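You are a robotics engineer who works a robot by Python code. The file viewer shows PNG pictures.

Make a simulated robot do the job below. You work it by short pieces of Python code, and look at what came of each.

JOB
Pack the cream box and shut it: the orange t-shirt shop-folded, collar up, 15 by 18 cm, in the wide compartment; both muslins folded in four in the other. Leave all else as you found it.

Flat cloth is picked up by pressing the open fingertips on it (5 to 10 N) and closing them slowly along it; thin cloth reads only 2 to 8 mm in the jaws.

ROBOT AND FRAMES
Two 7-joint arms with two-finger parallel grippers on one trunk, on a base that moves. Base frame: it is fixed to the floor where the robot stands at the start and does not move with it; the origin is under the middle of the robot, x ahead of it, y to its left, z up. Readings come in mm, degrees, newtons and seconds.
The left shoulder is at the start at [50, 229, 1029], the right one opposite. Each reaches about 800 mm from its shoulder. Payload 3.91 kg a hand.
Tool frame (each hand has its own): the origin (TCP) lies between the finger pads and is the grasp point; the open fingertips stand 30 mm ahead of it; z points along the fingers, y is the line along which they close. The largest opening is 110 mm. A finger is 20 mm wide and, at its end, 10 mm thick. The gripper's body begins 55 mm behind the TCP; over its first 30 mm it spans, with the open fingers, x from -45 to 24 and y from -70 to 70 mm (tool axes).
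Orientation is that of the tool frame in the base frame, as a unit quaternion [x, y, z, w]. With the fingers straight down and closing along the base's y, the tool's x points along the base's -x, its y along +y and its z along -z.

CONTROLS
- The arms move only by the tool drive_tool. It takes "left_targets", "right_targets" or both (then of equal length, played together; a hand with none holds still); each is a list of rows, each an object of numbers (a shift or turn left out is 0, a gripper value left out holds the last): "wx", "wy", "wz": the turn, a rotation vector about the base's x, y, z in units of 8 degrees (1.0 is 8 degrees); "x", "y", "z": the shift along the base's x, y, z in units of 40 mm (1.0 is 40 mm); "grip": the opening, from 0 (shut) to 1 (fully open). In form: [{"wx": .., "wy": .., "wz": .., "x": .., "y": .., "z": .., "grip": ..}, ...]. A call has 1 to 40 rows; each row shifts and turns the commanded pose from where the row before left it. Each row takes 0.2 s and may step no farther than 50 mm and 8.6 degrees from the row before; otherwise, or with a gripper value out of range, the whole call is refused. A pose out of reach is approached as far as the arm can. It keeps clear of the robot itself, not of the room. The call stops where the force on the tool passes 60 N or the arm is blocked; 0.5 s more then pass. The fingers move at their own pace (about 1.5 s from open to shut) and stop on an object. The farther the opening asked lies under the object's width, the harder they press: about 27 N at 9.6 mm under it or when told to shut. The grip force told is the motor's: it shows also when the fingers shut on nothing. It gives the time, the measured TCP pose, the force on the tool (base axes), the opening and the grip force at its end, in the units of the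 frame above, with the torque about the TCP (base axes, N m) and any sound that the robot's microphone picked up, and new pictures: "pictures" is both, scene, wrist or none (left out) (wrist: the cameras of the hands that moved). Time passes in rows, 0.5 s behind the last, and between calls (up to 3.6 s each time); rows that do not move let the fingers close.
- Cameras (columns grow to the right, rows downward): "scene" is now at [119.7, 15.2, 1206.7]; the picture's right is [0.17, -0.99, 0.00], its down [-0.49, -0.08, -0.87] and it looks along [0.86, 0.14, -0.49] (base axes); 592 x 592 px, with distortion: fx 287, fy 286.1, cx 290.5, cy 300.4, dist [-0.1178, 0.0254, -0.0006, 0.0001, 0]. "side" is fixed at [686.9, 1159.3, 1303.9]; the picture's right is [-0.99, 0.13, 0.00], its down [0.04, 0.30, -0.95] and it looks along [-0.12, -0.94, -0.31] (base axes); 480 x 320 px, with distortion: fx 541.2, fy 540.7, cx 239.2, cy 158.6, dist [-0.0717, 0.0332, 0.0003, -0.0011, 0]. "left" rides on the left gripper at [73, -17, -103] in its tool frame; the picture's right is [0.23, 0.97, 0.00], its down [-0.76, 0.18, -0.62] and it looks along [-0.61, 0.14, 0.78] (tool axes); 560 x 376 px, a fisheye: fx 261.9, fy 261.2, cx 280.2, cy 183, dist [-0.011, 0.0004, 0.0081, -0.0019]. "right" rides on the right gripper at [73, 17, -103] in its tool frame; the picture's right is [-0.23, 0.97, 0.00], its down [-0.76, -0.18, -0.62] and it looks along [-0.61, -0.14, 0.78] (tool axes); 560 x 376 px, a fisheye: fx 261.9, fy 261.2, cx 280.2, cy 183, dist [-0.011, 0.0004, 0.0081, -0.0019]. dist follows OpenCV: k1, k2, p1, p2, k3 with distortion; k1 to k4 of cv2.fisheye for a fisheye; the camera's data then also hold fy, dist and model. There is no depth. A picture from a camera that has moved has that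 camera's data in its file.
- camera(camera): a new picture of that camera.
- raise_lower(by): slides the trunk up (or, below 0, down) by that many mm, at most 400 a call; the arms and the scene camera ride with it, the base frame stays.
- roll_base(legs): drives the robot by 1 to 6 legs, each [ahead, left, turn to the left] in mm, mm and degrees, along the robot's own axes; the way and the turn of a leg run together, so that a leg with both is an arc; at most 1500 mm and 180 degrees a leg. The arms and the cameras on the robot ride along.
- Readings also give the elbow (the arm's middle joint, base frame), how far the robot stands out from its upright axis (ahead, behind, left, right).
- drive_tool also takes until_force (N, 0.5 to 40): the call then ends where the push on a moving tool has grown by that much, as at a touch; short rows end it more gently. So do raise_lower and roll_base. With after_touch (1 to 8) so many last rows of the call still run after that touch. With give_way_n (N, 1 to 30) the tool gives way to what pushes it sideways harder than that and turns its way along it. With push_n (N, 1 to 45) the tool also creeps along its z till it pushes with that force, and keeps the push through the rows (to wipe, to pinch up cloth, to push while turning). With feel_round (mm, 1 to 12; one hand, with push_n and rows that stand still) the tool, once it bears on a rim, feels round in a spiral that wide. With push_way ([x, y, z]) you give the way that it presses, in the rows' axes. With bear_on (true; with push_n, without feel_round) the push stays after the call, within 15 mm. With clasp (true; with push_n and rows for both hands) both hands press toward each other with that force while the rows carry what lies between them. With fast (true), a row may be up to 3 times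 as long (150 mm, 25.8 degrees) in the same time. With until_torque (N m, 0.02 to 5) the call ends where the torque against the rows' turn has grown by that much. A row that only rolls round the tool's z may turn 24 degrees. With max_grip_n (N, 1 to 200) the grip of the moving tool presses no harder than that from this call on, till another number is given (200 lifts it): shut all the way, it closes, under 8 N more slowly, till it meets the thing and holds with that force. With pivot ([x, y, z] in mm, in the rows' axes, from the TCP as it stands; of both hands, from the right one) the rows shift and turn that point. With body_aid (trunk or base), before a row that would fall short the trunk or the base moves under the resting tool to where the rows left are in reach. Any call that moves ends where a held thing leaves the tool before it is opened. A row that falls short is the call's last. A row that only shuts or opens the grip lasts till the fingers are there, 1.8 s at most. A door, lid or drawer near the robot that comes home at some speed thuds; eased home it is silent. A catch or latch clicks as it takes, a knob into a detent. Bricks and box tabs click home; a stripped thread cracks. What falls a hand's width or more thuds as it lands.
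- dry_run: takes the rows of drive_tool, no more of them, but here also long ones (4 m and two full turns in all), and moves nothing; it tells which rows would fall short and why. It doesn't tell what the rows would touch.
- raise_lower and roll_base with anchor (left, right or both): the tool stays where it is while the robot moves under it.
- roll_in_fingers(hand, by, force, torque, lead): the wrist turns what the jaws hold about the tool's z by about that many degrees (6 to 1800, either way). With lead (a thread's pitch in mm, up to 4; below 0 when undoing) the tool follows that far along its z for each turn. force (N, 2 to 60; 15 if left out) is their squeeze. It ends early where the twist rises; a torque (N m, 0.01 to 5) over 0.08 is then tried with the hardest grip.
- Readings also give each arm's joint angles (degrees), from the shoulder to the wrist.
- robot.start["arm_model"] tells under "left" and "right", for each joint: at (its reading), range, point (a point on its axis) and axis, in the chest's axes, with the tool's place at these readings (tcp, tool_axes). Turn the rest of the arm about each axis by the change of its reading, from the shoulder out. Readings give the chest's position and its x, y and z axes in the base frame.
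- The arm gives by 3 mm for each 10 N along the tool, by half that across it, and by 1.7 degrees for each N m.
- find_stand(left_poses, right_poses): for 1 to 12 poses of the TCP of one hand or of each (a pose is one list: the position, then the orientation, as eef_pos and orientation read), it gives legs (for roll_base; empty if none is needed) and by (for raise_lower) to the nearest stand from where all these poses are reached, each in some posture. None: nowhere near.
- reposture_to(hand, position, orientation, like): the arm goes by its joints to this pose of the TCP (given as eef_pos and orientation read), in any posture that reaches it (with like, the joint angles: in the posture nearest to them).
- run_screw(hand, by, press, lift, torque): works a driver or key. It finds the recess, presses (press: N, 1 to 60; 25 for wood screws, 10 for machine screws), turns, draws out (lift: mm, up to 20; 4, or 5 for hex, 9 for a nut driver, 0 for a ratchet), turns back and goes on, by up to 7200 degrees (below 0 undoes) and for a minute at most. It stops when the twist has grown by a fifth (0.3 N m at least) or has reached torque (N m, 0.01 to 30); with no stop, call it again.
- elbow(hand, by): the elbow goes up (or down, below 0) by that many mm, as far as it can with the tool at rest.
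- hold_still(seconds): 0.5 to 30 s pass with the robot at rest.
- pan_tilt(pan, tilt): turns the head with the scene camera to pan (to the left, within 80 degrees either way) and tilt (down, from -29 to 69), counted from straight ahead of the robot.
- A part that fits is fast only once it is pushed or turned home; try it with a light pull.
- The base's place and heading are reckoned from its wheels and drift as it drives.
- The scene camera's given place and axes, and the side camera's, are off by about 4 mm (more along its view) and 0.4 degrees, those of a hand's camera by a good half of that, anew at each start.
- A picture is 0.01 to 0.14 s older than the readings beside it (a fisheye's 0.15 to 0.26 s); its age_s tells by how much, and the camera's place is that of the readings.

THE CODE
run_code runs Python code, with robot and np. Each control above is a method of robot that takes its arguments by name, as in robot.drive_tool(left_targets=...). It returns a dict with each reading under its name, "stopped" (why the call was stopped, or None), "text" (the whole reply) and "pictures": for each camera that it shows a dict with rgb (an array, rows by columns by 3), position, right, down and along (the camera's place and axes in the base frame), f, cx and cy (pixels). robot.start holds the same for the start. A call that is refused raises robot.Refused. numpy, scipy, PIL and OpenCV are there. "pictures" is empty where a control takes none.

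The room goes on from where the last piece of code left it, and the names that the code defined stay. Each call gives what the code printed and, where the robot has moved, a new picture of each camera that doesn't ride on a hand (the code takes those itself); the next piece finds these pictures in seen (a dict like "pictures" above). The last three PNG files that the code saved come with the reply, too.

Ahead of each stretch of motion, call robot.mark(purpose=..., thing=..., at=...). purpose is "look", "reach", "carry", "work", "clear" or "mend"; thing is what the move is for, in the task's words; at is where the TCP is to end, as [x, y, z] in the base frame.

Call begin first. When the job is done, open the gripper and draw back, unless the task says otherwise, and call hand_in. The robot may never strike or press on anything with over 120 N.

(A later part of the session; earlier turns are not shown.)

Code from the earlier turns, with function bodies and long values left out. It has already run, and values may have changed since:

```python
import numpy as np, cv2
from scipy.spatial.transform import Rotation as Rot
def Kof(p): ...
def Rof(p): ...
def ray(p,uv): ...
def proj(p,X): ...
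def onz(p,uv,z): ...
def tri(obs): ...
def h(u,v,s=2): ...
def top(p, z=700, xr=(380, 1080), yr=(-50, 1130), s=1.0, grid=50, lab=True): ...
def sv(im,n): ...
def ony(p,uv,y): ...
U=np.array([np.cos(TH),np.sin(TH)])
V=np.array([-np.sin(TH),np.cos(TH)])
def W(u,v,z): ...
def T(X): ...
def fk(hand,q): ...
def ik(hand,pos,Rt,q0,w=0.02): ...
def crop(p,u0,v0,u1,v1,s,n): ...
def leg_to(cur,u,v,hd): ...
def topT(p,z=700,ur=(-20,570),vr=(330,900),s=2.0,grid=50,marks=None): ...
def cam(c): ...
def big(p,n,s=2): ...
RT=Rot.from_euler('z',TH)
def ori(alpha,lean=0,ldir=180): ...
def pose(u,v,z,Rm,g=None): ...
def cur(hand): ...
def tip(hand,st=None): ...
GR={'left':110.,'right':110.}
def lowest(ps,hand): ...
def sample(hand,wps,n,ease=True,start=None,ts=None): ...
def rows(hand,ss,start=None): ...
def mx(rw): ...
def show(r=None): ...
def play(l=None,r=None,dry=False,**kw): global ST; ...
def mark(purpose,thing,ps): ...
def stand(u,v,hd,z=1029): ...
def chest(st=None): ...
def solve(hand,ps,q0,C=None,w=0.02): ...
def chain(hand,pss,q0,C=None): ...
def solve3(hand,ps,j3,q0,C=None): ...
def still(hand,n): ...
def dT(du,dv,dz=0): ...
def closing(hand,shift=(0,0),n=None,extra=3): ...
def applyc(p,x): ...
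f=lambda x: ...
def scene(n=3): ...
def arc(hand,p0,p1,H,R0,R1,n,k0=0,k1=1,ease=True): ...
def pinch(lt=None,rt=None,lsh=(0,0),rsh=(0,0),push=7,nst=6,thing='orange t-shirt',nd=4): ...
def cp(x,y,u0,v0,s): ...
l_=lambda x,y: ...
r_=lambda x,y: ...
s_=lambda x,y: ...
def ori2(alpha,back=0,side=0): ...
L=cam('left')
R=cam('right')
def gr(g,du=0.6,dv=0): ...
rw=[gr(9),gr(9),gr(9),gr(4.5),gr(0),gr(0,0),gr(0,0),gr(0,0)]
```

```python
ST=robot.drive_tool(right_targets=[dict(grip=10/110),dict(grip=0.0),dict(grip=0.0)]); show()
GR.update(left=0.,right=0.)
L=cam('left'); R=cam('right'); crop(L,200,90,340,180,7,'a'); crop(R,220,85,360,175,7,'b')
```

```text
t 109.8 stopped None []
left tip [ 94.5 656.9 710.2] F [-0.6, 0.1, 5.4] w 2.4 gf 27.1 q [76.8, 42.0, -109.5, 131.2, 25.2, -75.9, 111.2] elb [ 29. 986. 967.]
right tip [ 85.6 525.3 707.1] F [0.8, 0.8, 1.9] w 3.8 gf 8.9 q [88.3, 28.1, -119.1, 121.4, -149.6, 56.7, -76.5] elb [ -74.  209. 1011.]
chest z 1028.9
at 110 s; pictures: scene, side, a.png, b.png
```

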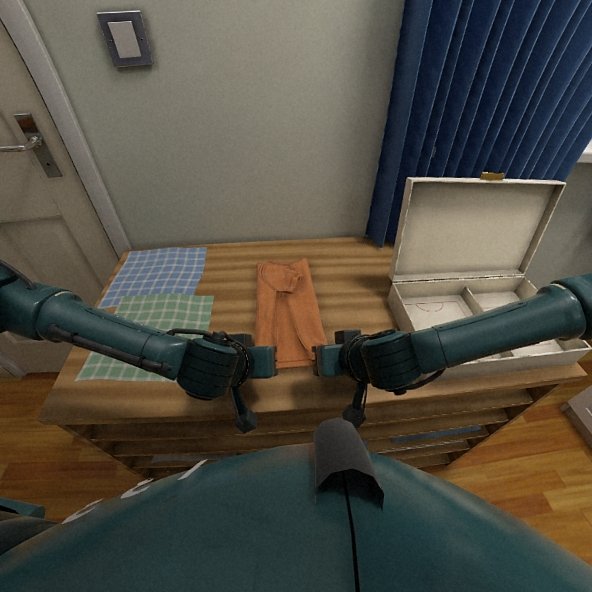

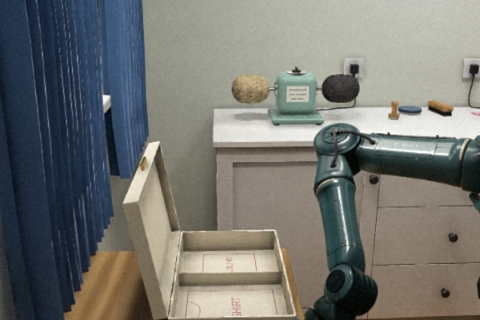

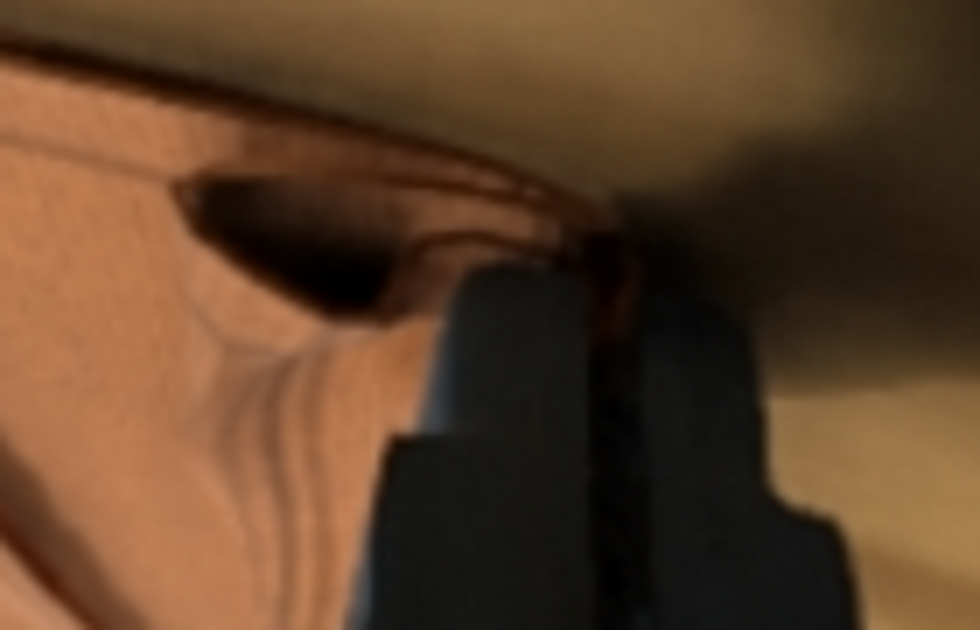

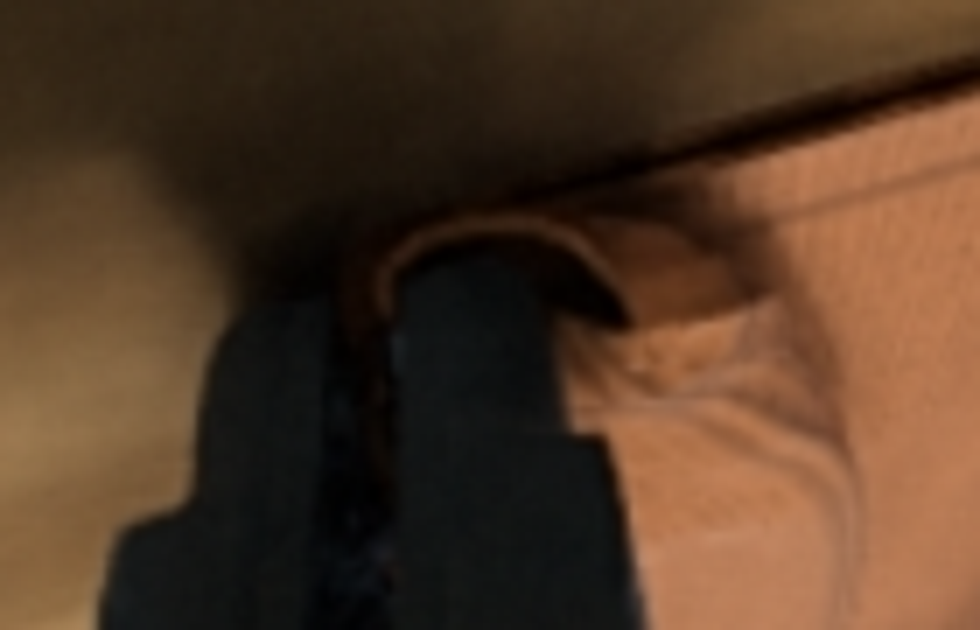

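```python
tl,tr=tip('left'),tip('right')
l=arc('left',tl,(tl[0]+218,tl[1]+2,748),92,cur('left')[1],ori2(180,20,12),22)
r=arc('right',tr,(tr[0]+218,tr[1]+2,745),92,cur('right')[1],ori2(180,20,-12),22)
res=play(l,r,dry=True)
if 'every row' in res['text']:
    mark('work','orange t-shirt',l[-1]); play(l,r)
    L=cam('left'); R=cam('right'); S=scene()
    sv(np.hstack([topT(L,z=712,ur=(150,450),vr=(470,710),s=2.,grid=20),topT(R,z=710,ur=(150,450),vr=(470,710),s=2.,grid=20),topT(S,z=710,ur=(150,450),vr=(470,710),s=2.,grid=20)]),'c')
    big(L,'a'); big(R,'b')
```

```text
{'left_targets': (np.float64(21.3), np.float64(1.0)), 'right_targets': (np.float64(21.3), np.float64(1.1))} lowest body [757, 753]
every row is in reach
{'left_targets': (np.float64(21.3), np.float64(1.0)), 'right_targets': (np.float64(21.3), np.float64(1.1))} lowest body [757, 753]
t 114.6 stopped None []
left tip [313.5 659.5 745.9] F [0.3, -0.1, 0.6] w 2.2 gf 26.8 q [85.1, 32.5, -96.5, 76.3, 78.2, -59.4, 56.1] elb [  56.  936. 1000.]
right tip [303.6 526.7 741.7] F [0.2, 0.0, 0.5] w 3.7 gf 8.5 q [88.0, 3.9, -105.2, 50.3, -82.9, 54.0, -147.0] elb [ -21.  331. 1009.]
chest z 1025.3
wall s 21.9
at 115 s; pictures: scene, side, c.png, a.png, b.png
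```

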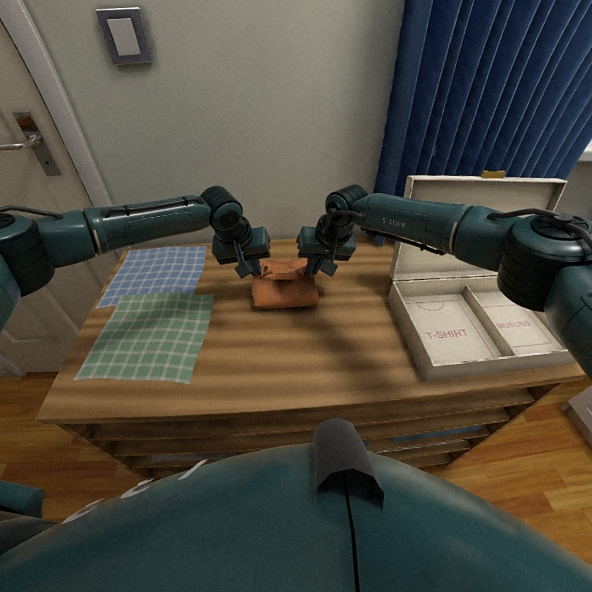

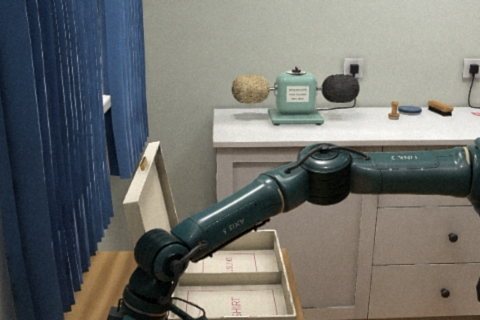

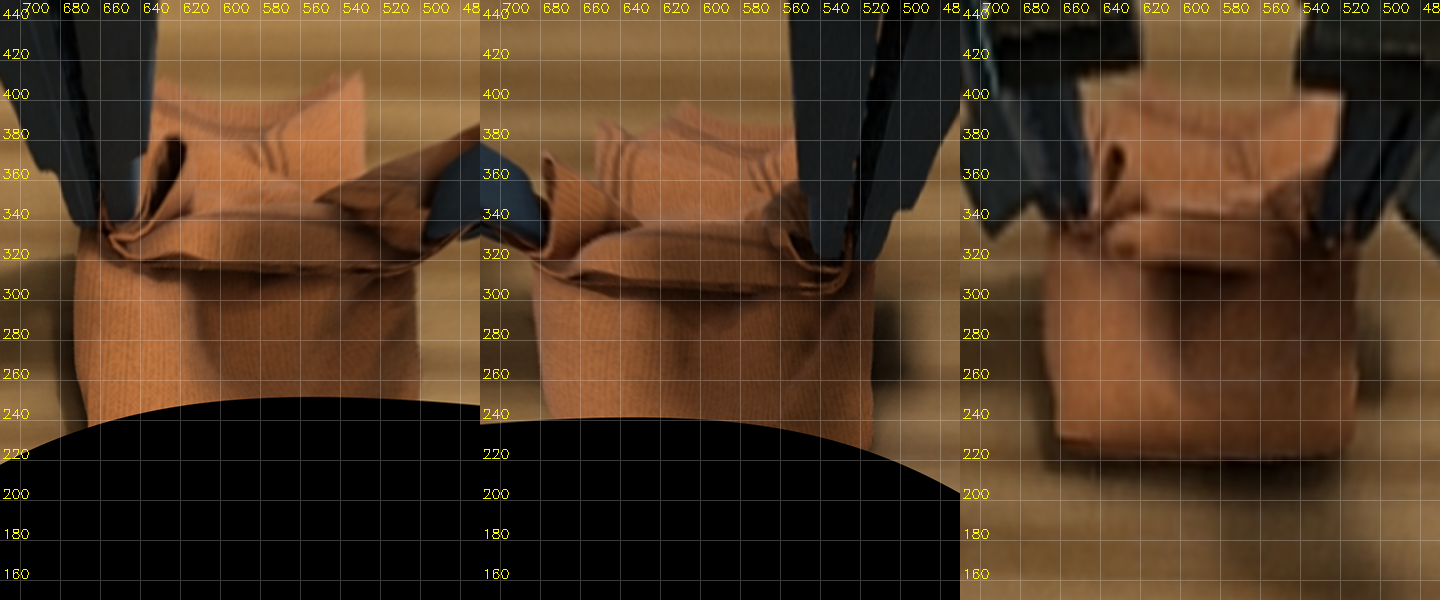

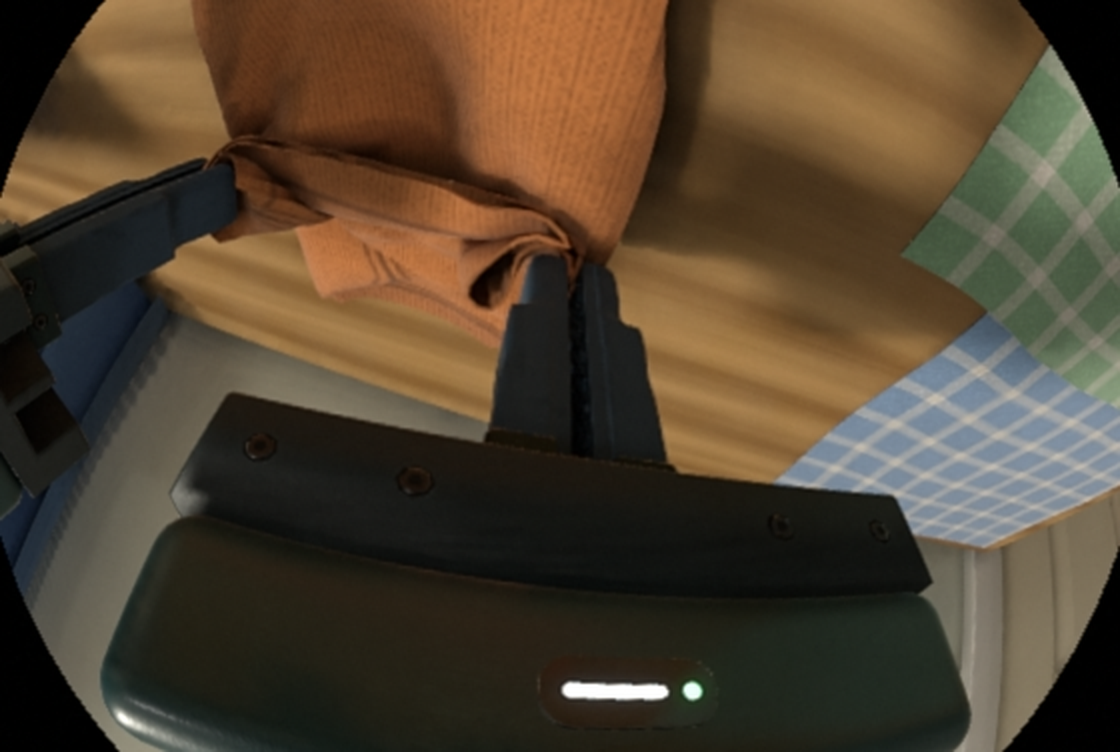

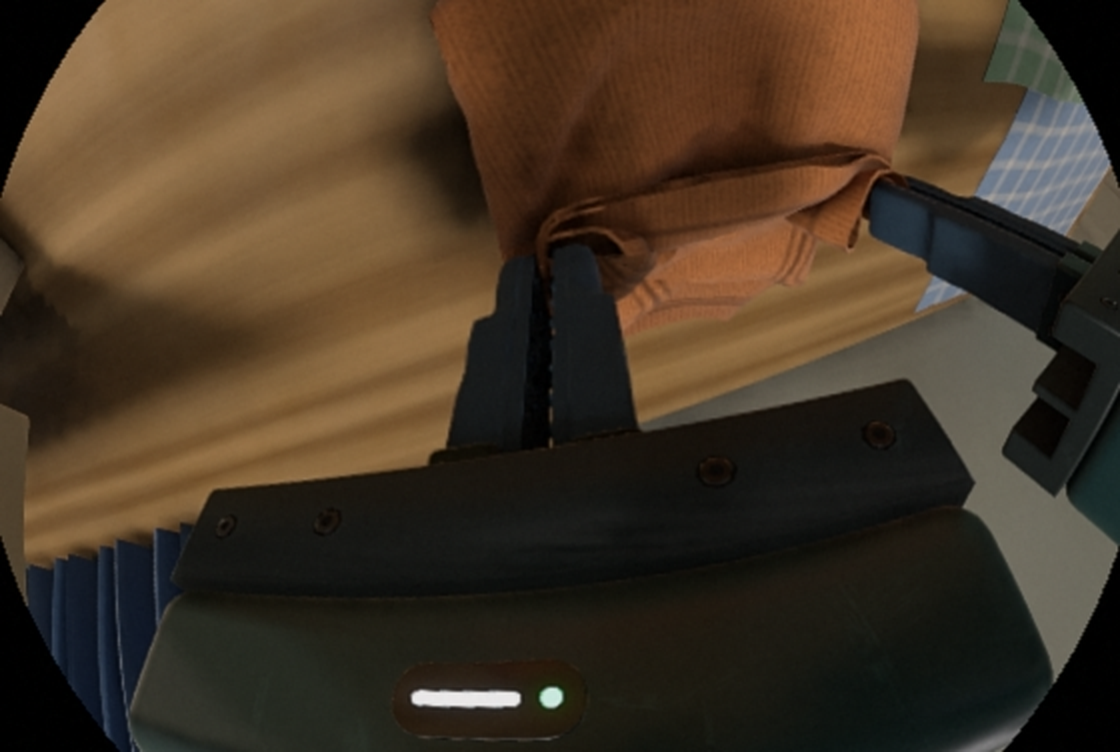

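```python
tl,tr=tip('left'),tip('right')
def both(f): return f('left',tl,1),f('right',tr,-1)
def f(hd,t,s):
    return sample(hd,[pose(t[0]+20,t[1],t[2]-10,ori2(180,24,12*s),0)],4)+[]
l,r=both(f)
def f2(hd,t,s,st):
    global GR
    return sample(hd,[pose(t[0]+22,t[1],t[2]-11,ori2(180,25,12*s),9),pose(t[0]+26,t[1],t[2]-12,ori2(180,26,12*s),18),pose(t[0]+68,t[1],t[2]-13,ori2(180,35,12*s),20),pose(t[0]+64,t[1]+4*s,t[2]+25,ori2(180,33,13*s),26),pose(t[0]-50,t[1]+20*s,835,ori2(180-20*s,15,15*s),40)],20,ease=False,ts=[.08,.18,.46,.62,1],start=st)
l+=f2('left',tl,1,l[-1]); r+=f2('right',tr,-1,r[-1])
res=play(l,r,dry=True)
```

```text
{'left_targets': (np.float64(23.4), np.float64(3.1)), 'right_targets': (np.float64(23.7), np.float64(3.1))} lowest body [773, 769]
every row is in reach
at 115 s; pictures: scene, side
```

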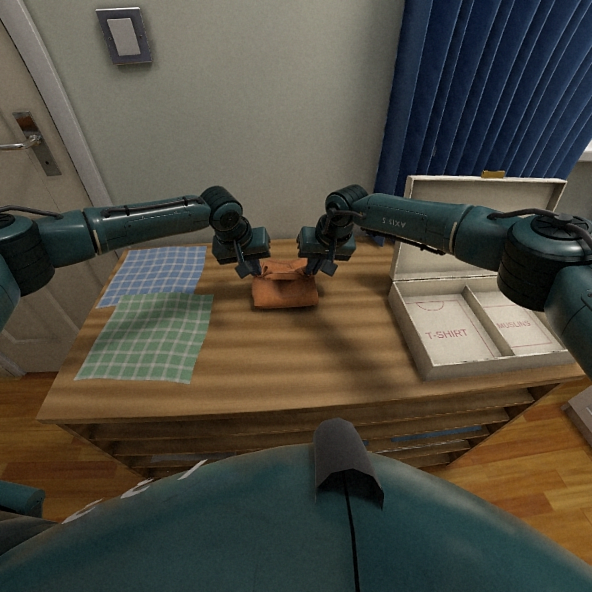

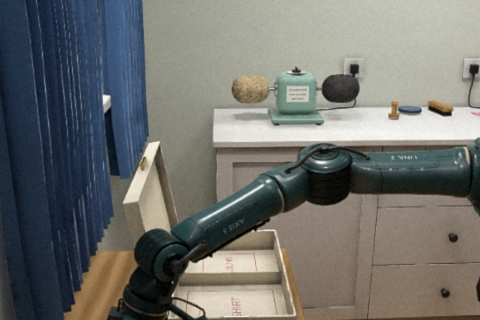

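```python
l,r=both(f)
def f2(hd,t,s,st):
    return sample(hd,[pose(t[0]+22,t[1],t[2]-11,ori2(180,25,12*s),9),pose(t[0]+26,t[1],t[2]-12,ori2(180,26,12*s),18),pose(t[0]+68,t[1],t[2]-13,ori2(180,35,12*s),20),pose(t[0]+62,t[1]+4*s,t[2]+25,ori2(178,33,13*s),26),pose(t[0]-75,t[1]+8*s,815,ori2(135,15,16*s),40)],22,ease=False,ts=[.07,.16,.42,.57,1],start=st)
l+=f2('left',tl,1,l[-1]); r+=f2('right',tr,-1,r[-1])
res=play(l,r,dry=True)
if 'every row' in res['text']:
    mark('work','orange t-shirt',l[3]); play(l,r)
    L=cam('left'); R=cam('right'); S=scene()
    sv(np.hstack([topT(L,z=712,ur=(150,450),vr=(470,710),s=2.,grid=20),topT(R,z=710,ur=(150,450),vr=(470,710),s=2.,grid=20),topT(S,z=710,ur=(150,450),vr=(470,710),s=2.,grid=20)]),'c')
    big(L,'a'); big(R,'b')
```

```text
{'left_targets': (np.float64(21.8), np.float64(4.5)), 'right_targets': (np.float64(21.8), np.float64(5.3))} lowest body [773, 769]
every row is in reach
{'left_targets': (np.float64(21.8), np.float64(4.5)), 'right_targets': (np.float64(21.8), np.float64(5.3))} lowest body [773, 769]
t 120.5 stopped None []
left tip [238.5 667.1 815.1] F [0.5, -0.1, 0.5] w 38.9 gf 0.0 q [94.1, 42.9, -97.2, 96.3, 86.0, -64.4, 18.5] elb [  34.  987. 1043.]
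right tip [229.  518.1 815.2] F [0.4, -0.1, 0.0] w 39.7 gf 0.1 q [98.9, 17.7, -105.5, 76.2, -77.2, 58.1, -91.8] elb [ -46.  260. 1069.]
chest z 1028.1
wall s 16.1
at 120 s; pictures: scene, side, c.png, a.png, b.png
```

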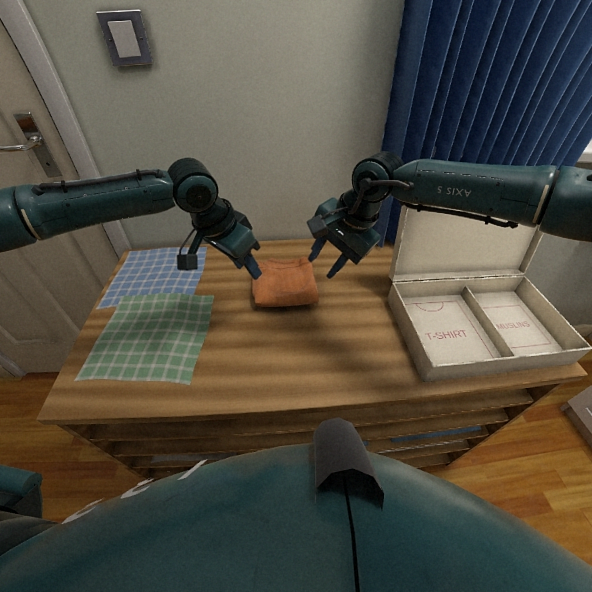

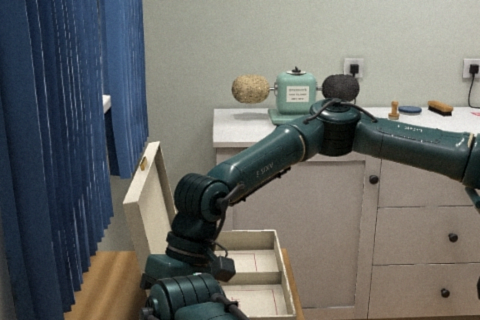

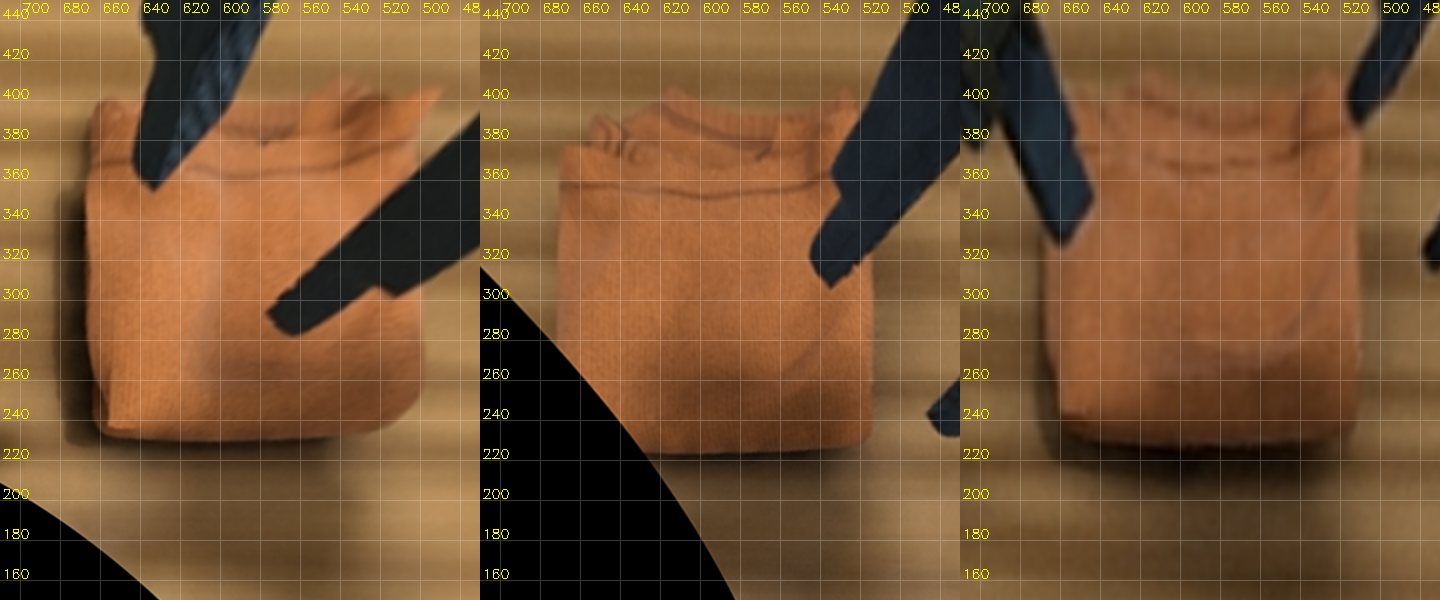

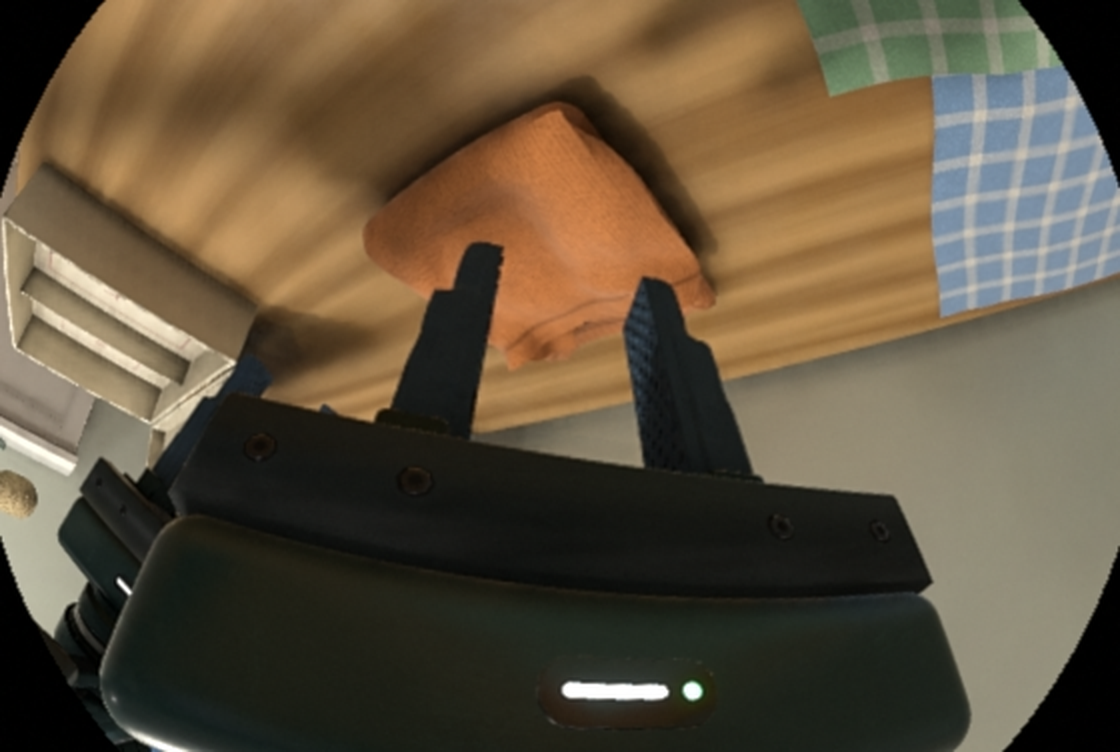

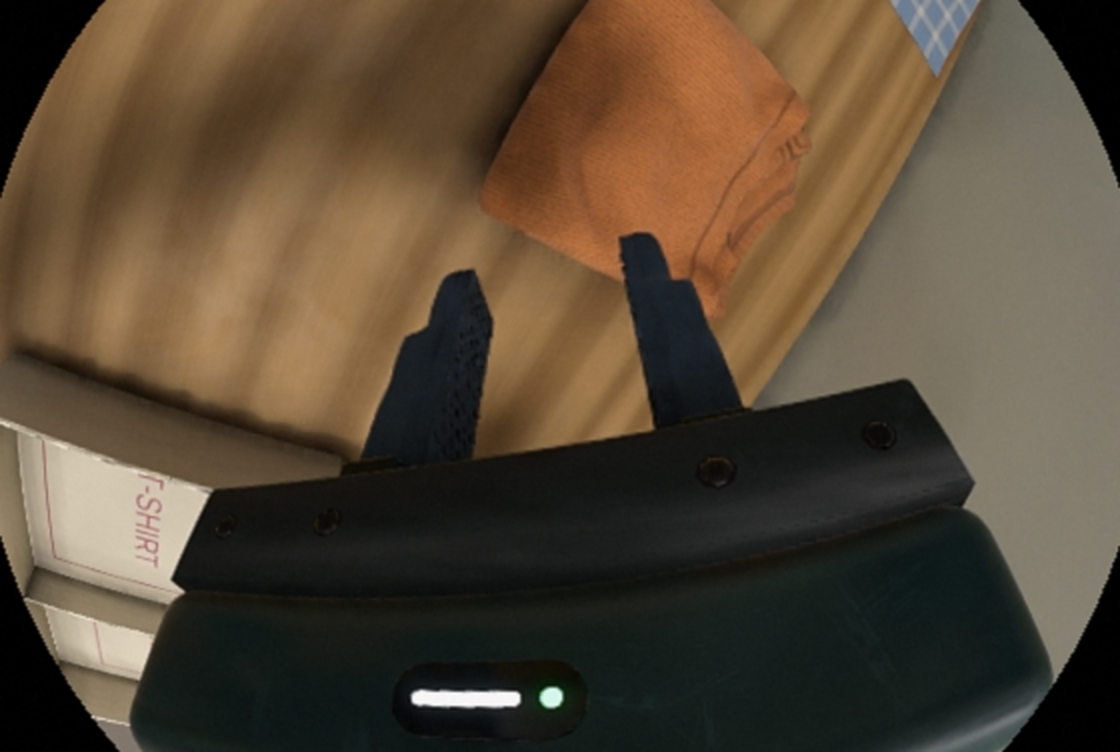

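```python
OL=ori2(90,10,11); OR=ori2(90,10,-11)
gl=pose(243,645,722,OL,38); gr_=pose(236,534,720,OR,38)
l=sample('left',[pose(240,648,765,ori2(95,11,12)),gl],10); r=sample('right',[pose(234,531,765,ori2(95,11,-12)),gr_],10)
def pair(uc,vc,z,yaw,pitch=0,half=55,side=11,swap=False,g=None,back=0):
    """pair of hands on the fold; yaw 0 = side by side; pitch>0 leans both toward the pair's own rear"""
    out=[]
    for s in (1,-1):
        Rz=Rot.from_euler('z',yaw,degrees=True)
        Rm=RT*Rot.from_euler('y',-back,degrees=True)*Rz*RT.inv()*ori2(90,pitch,side*s)
        o=Rz.apply([0,s*half,0]); out.append(pose(uc+o[0],vc+o[1],z+1.5*s,Rm,g))
    return out
seq=[pair(262,590,712,0,10),pair(275,590,800,0,10),pair(300,590,890,0,15),pair(230,640,900,-30,5),pair(170,700,900,-60,0,back=5),pair(135,740,885,-90,0,back=8),pair(135,680,810,-90,0,back=8),pair(135,600,750,-90,-10,back=10),pair(135,540,722,-90,-20,back=12)]
res=play(l+[p[0] for p in seq],r+[p[1] for p in seq],dry=True)
```

```text
{'left_targets': (np.float64(104.4), np.float64(31.6)), 'right_targets': (np.float64(115.6), np.float64(31.6))} lowest body [779, 753]
every row is in reach
at 120 s; pictures: scene, side
```

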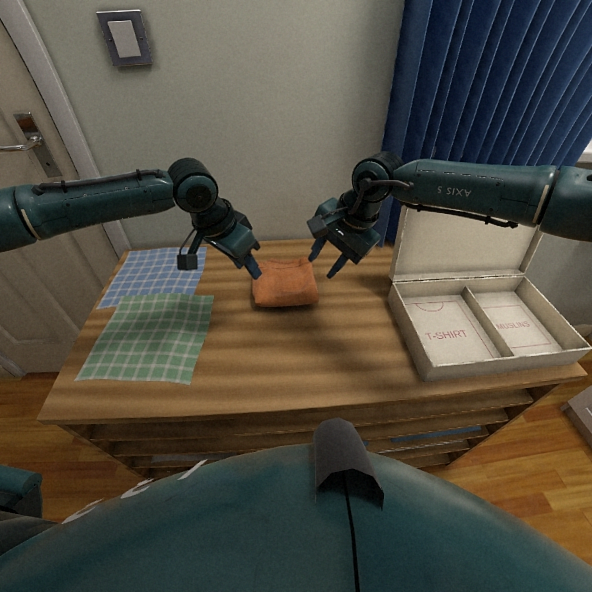

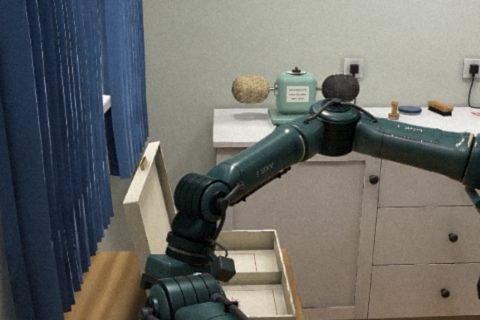

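```python
mark('reach','orange t-shirt',gl)
play(l,r)
play(still('left',7)+closing('left',(22,0),9),still('right',7)+closing('right',(22,0),9),push_n=6,push_way=[0,0,-1])
L=cam('left'); R=cam('right'); big(L,'a'); big(R,'b')
```

```text
{'left_targets': (np.float64(17.7), np.float64(7.5)), 'right_targets': (np.float64(18.5), np.float64(7.8))} lowest body [788, 782]
t 122.9 stopped None []
left tip [243.1 645.2 721.5] F [0.3, -0.2, 0.5] w 38.9 gf 0.2 q [86.4, 32.5, -102.3, 84.1, 84.1, -61.2, -26.5] elb [  56.  937. 1010.]
right tip [236.1 534.6 719.5] F [-0.3, -0.2, 0.4] w 39.7 gf 0.0 q [90.6, 6.7, -112.2, 61.9, -76.2, 56.2, -50.4] elb [ -24.  314. 1027.]
chest z 1031.3
wall s 5.0
{'left_targets': (np.float64(2.4), np.float64(0.0)), 'right_targets': (np.float64(2.4), np.float64(0.0))} lowest body [787, 781]
t 127.1 stopped None []
left tip [263.6 644.5 708.9] F [-1.5, -0.3, 6.0] w 8.3 gf 10.4 q [84.1, 30.1, -101.2, 77.1, 85.2, -60.2, -31.2] elb [ 59. 925. 999.]
right tip [258.  535.2 704.5] F [-1.6, -0.1, 5.0] w 3.4 gf 27.2 q [86.8, 2.5, -110.9, 51.1, -75.1, 57.1, -56.3] elb [ -20.  337. 1007.]
chest z 1031.1
wall s 38.0
at 127 s; pictures: scene, side, a.png, b.png
```

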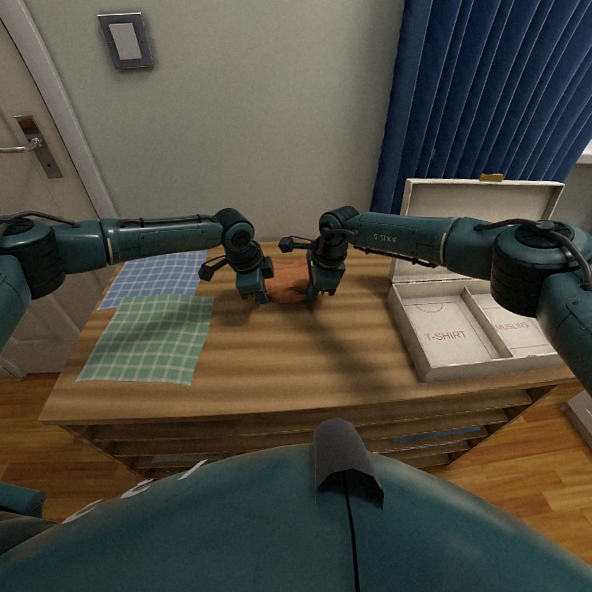

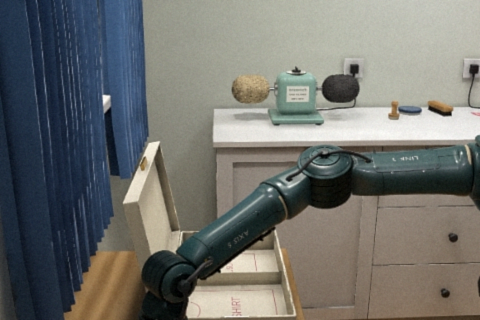

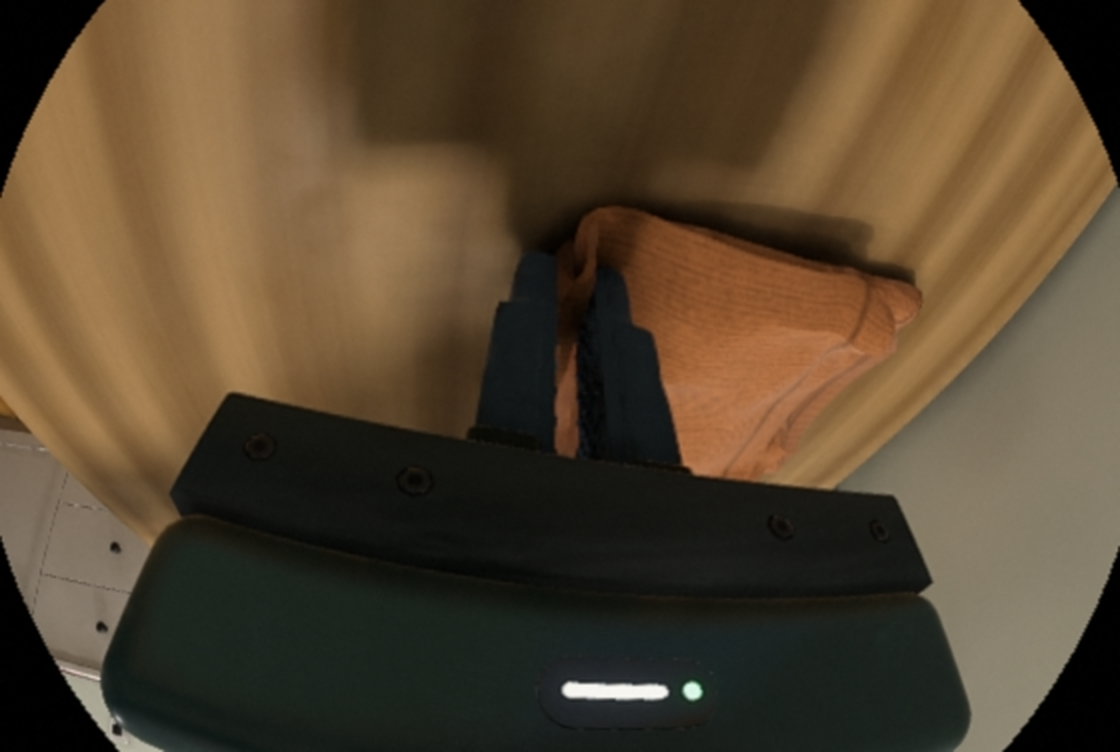

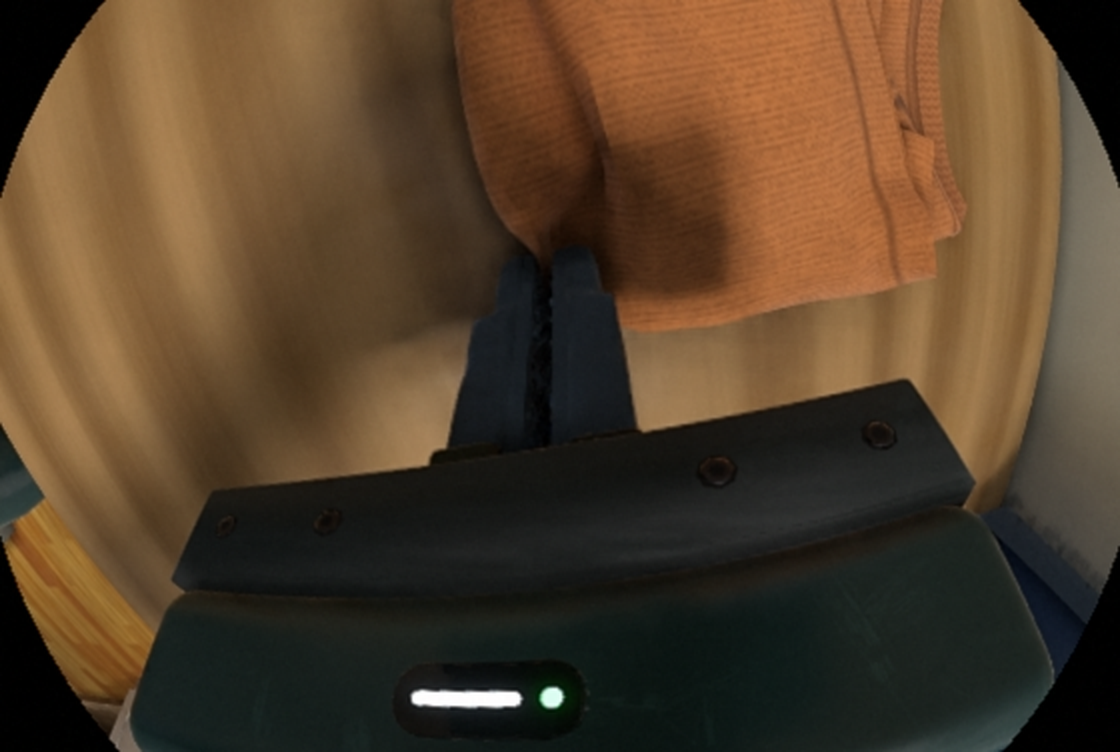

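```python
tl,tr=tip('left'),tip('right')
l=sample('left',[pose(tl[0]+12,tl[1],790,ori2(90,10,11)),pose(tl[0]+18,tl[1],885,ori2(90,12,11))],12)
r=sample('right',[pose(tr[0]+12,tr[1],787,ori2(90,10,-11)),pose(tr[0]+18,tr[1],882,ori2(90,12,-11))],12)
mark('carry','orange t-shirt',l[-1]); play(l,r)
L=cam('left'); R=cam('right'); S=scene(); big(L,'a'); big(R,'b'); crop(S,200,170,380,340,6,'c')
```

```text
{'left_targets': (np.float64(23.2), np.float64(0.5)), 'right_targets': (np.float64(23.3), np.float64(0.5))} lowest body [780, 772]
t 129.9 stopped None []
left tip [282.2 645.2 882.2] F [0.2, -0.2, 0.3] w 8.2 gf 10.5 q [99.3, 30.4, -93.2, 76.1, 93.8, -77.8, -34.3] elb [  56.  926. 1073.]
right tip [275.5 534.6 879. ] F [0.0, 0.3, -0.3] w 3.2 gf 27.2 q [102.5, 2.6, -103.2, 49.8, -69.9, 73.2, -57.0] elb [ -25.  338. 1092.]
chest z 1029.6
wall s 26.8
at 130 s; pictures: scene, side, a.png, b.png, c.png
```

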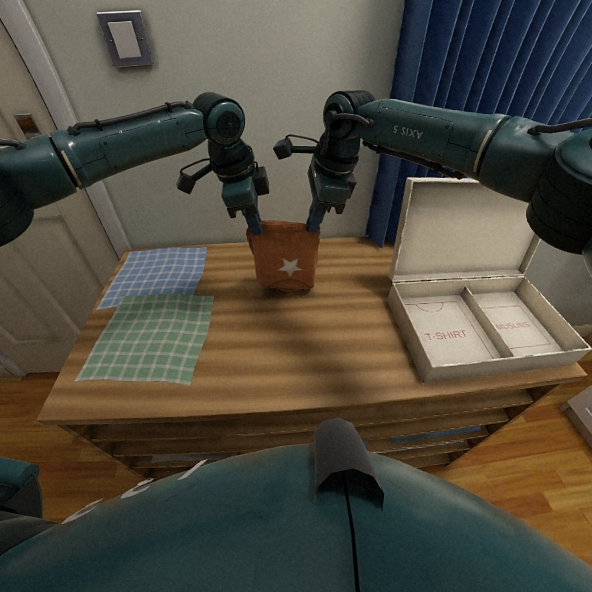

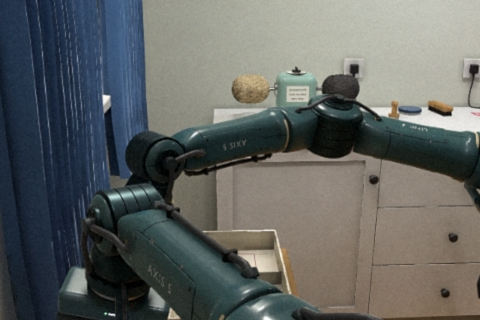

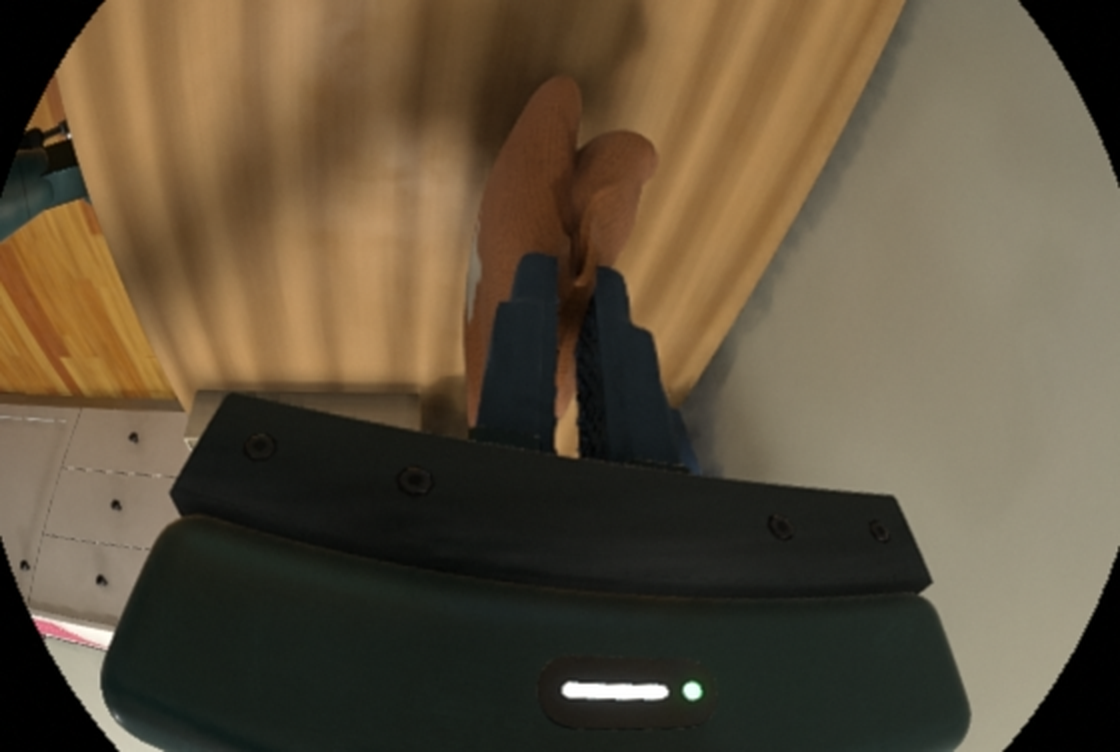

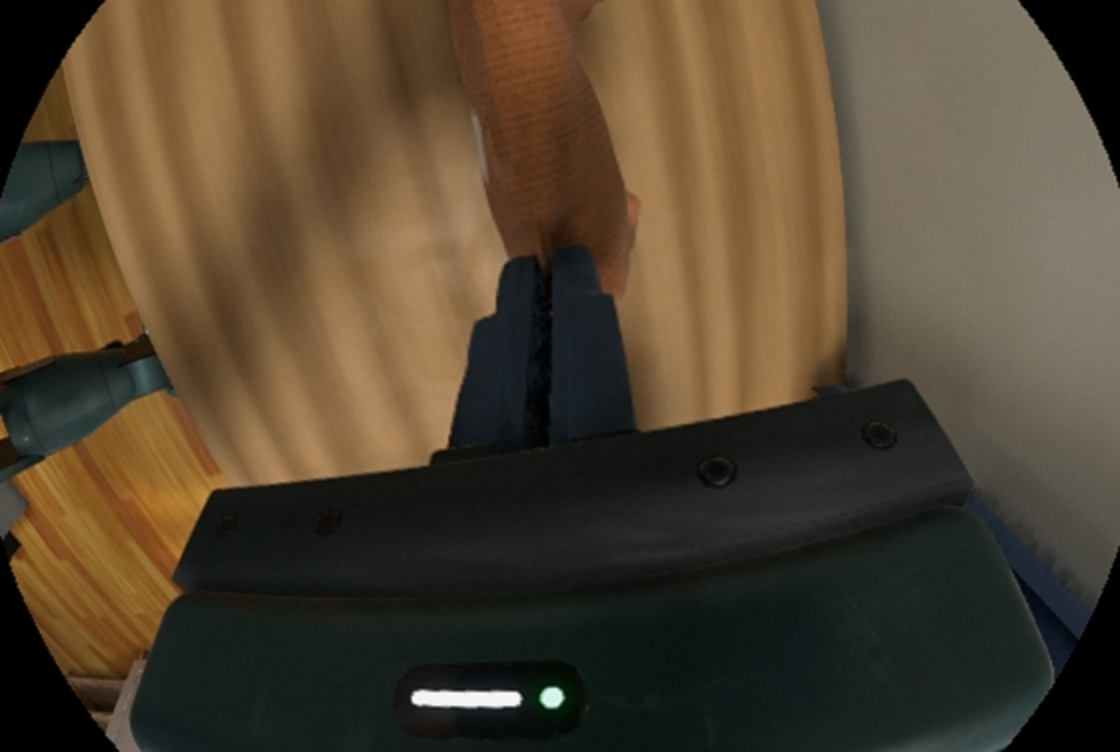

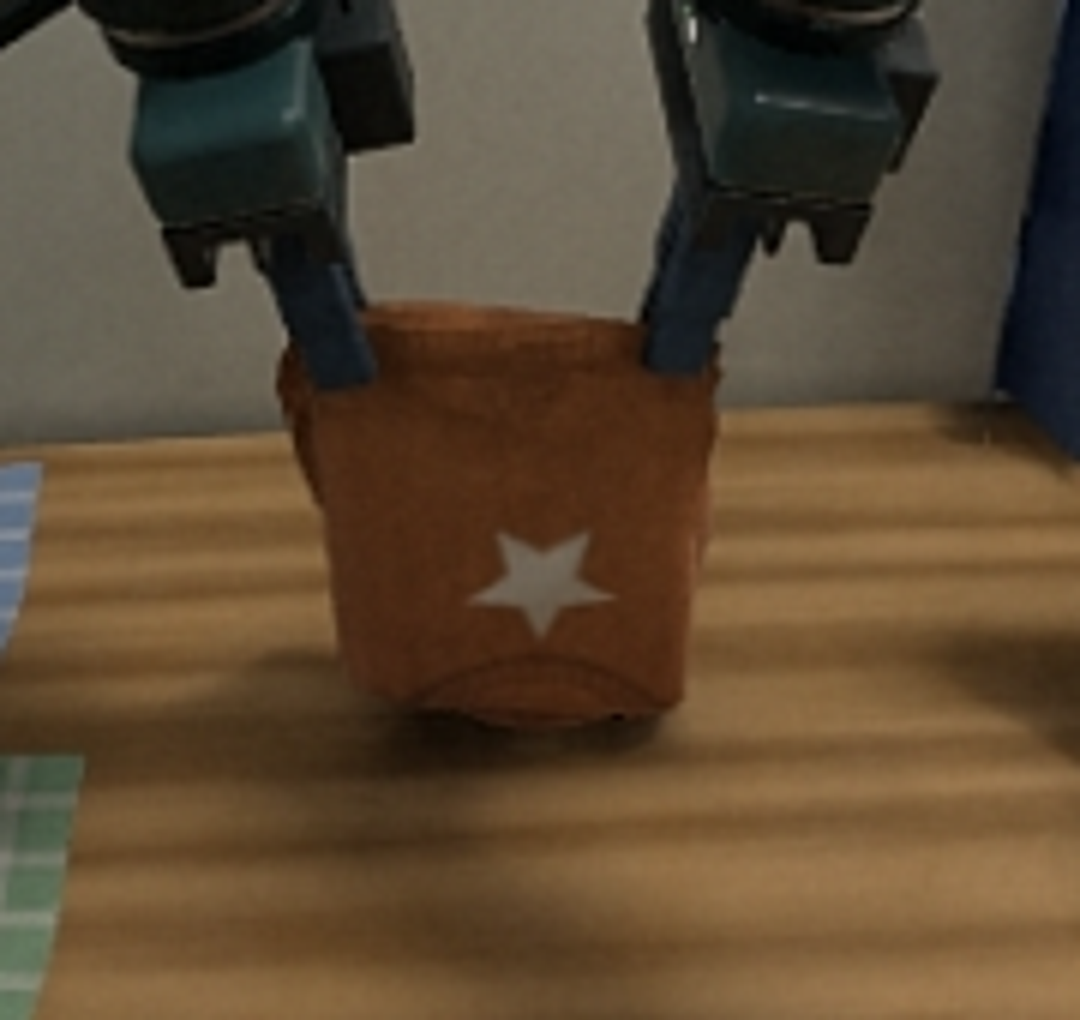

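```python
def onu(p,uv,u):
    d=ray(p,uv); o=T(p['position']); dd=np.c_[d[:,:2]@U,d[:,:2]@V,d[:,2]]
    return o+dd*((u-o[0])/dd[:,0])[:,None]
for uu in (270,285):
    print(onu(S,[cp(x,y,200,170,6) for x,y in [(350,690),(410,712),(540,728),(665,712),(683,700),(280,375),(718,375),(345,388),(675,376),(500,315)]],uu).round().tolist())
tl,tr=tip('left'),tip('right'); print(tl,tr)
def segd(a,b,c,d):
    t=np.linspace(0,1,25)[:,None]; A=a+(b-a)*t; B=c+(d-c)*t
    return np.linalg.norm(A[:,None]-B[None],axis=2).min()
def clear(ls,rs):
    ql,qr=ST['left_joint angles'],ST['right_joint angles']
    for a,b in zip(ls,rs):
        ql,el,pl=solve('left',a,ql); qr,er,pr=solve('right',b,qr)
        Ls=[pl[1],pl[3],pl[5],a[0]-70*a[1].apply([0,0,1])]; Rs=[pr[1],pr[3],pr[5],b[0]-70*b[1].apply([0,0,1])]
        dm=np.array([[segd(Ls[i],Ls[i+1],Rs[j],Rs[j+1]) for j in range(3)] for i in range(3)])
        print(ql.round(),round(el),qr.round(),round(er),'fore-L/hand-R',dm[1,2].round(),'hand-L/fore-R',dm[2,1].round(),'fore/fore',dm[1,1].round(),'up',dm[0].min().round(),dm[:,0].min().round())
seq=[pair(230,640,905,-30,5),pair(170,700,905,-60,0,back=5),pair(135,740,885,-90,0,back=8),pair(135,680,810,-90,0,back=8),pair(135,600,750,-90,-10,back=10),pair(135,540,722,-90,-20,back=12)]
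clear([p[0] for p in seq],[p[1] for p in seq])
```

```text
[[270.0, 650.0, 743.0], [270.0, 628.0, 730.0], [270.0, 577.0, 717.0], [270.0, 527.0, 722.0], [270.0, 520.0, 728.0], [270.0, 661.0, 884.0], [270.0, 515.0, 875.0], [270.0, 640.0, 877.0], [270.0, 530.0, 876.0], [270.0, 588.0, 902.0]]
[[285.0, 651.0, 730.0], [285.0, 628.0, 716.0], [285.0, 576.0, 703.0], [285.0, 524.0, 708.0], [285.0, 517.0, 714.0], [285.0, 663.0, 875.0], [285.0, 512.0, 866.0], [285.0, 641.0, 868.0], [285.0, 528.0, 866.0], [285.0, 587.0, 893.0]]
[282.2199397  645.19127183 882.15828843] [275.45938468 534.57720905 879.00256008]
[ 99.  34. -88.  71. 104. -91. -71.] 0 [ 112.    2. -107.   68.  -67.   73.   -9.] 0 fore-L/hand-R 191.0 hand-L/fore-R 190.0 fore/fore 194.0 up 390.0 458.0
[100.  39. -88.  80. 103. -98. -97.] 0 [ 122.   -5. -110.   84.  -67.   64.   42.] 0 fore-L/hand-R 185.0 hand-L/fore-R 191.0 fore/fore 190.0 up 302.0 453.0
[  99.   42.  -89.   90.   99.  -98. -120.] 0 [ 129.  -21. -112.   82.  -65.   62.   83.] 0 fore-L/hand-R 154.0 hand-L/fore-R 192.0 fore/fore 159.0 up 209.0 399.0
[  92.   34.  -92.   87.   94.  -90. -115.] 0 [ 126.  -17. -122.   95.  -74.   49.   91.] 0 fore-L/hand-R 166.0 hand-L/fore-R 192.0 fore/fore 169.0 up 233.0 389.0
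[  88.   13.  -98.   72.   88.  -91. -109.] 0 [ 117.    0. -131.  111. -106.   37.  108.] 0 fore-L/hand-R 173.0 hand-L/fore-R 192.0 fore/fore 178.0 up 280.0 372.0
[  84.   -8. -103.   46.   86.  -95. -110.] 0 [ 107.   20. -134.  117. -130.   31.  110.] 0 fore-L/hand-R 166.0 hand-L/fore-R 192.0 fore/fore 173.0 up 273.0 377.0
at 130 s; pictures: none, as the robot has not moved
```

```python
def off(ps,du,dv=0,dz=0): return (ps[0]+dT(du,dv,dz),ps[1],ps[2])
seq=[pair(245,620,900,-22,8),pair(195,680,902,-50,2,back=3),pair(150,730,898,-78,0,back=7),pair(135,736,884,-90,0,back=8),pair(135,706,857,-90,0,back=8),pair(135,652,811,-90,-4,back=8),pair(135,588,760,-90,-12,back=10),pair(135,532,723,-90,-20,back=12)]
ts=[.14,.29,.44,.53,.62,.74,.87,1]
l=sample('left',[off(p[0],4) for p in seq],36,ts=ts,ease=False); r=sample('right',[off(p[1],-1) for p in seq],36,ts=ts,ease=False)
sp=[np.linalg.norm((a[0]+30*a[1].apply([0,0,1]))-(b[0]+30*b[1].apply([0,0,1]))) for a,b in zip(l,r)]; print(np.round(sp))
res=play(l,r,dry=True)
if 'every row' in res['text']:
    mark('carry','orange t-shirt',l[-1]); play(l,r)
    L=cam('left'); R=cam('right'); S=scene(); big(L,'a'); big(R,'b'); sv(topT(S,z=712,ur=(0,300),vr=(470,800),s=3.,grid=20),'c')
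```

```text
[111. 111. 111. 111. 112. 113. 113. 113. 114. 114. 114. 114. 114. 114.
 115. 115. 115. 115. 115. 115. 115. 115. 115. 115. 115. 115. 115. 115.
 115. 115. 115. 115. 115. 115. 115. 115.]
{'left_targets': (np.float64(18.9), np.float64(5.2)), 'right_targets': (np.float64(21.0), np.float64(5.2))} lowest body [780, 754]
every row is in reach
{'left_targets': (np.float64(18.9), np.float64(5.2)), 'right_targets': (np.float64(21.0), np.float64(5.2))} lowest body [780, 754]
t 137.7 stopped None []
left tip [193.9 532.2 724. ] F [-1.2, -0.2, 0.4] w 7.8 gf 9.4 q [84.8, -9.9, -104.4, 42.9, 87.4, -94.1, -112.0] elb [ 42. 713. 996.]
right tip [ 79.4 532.1 720.9] F [1.8, 0.2, 0.5] w 3.0 gf 27.0 q [102.9, 25.6, -128.2, 118.0, -127.0, 35.8, 101.7] elb [ -71.  220. 1080.]
chest z 1028.6
wall s 37.5
at 138 s; pictures: scene, side, a.png, b.png, c.png
```

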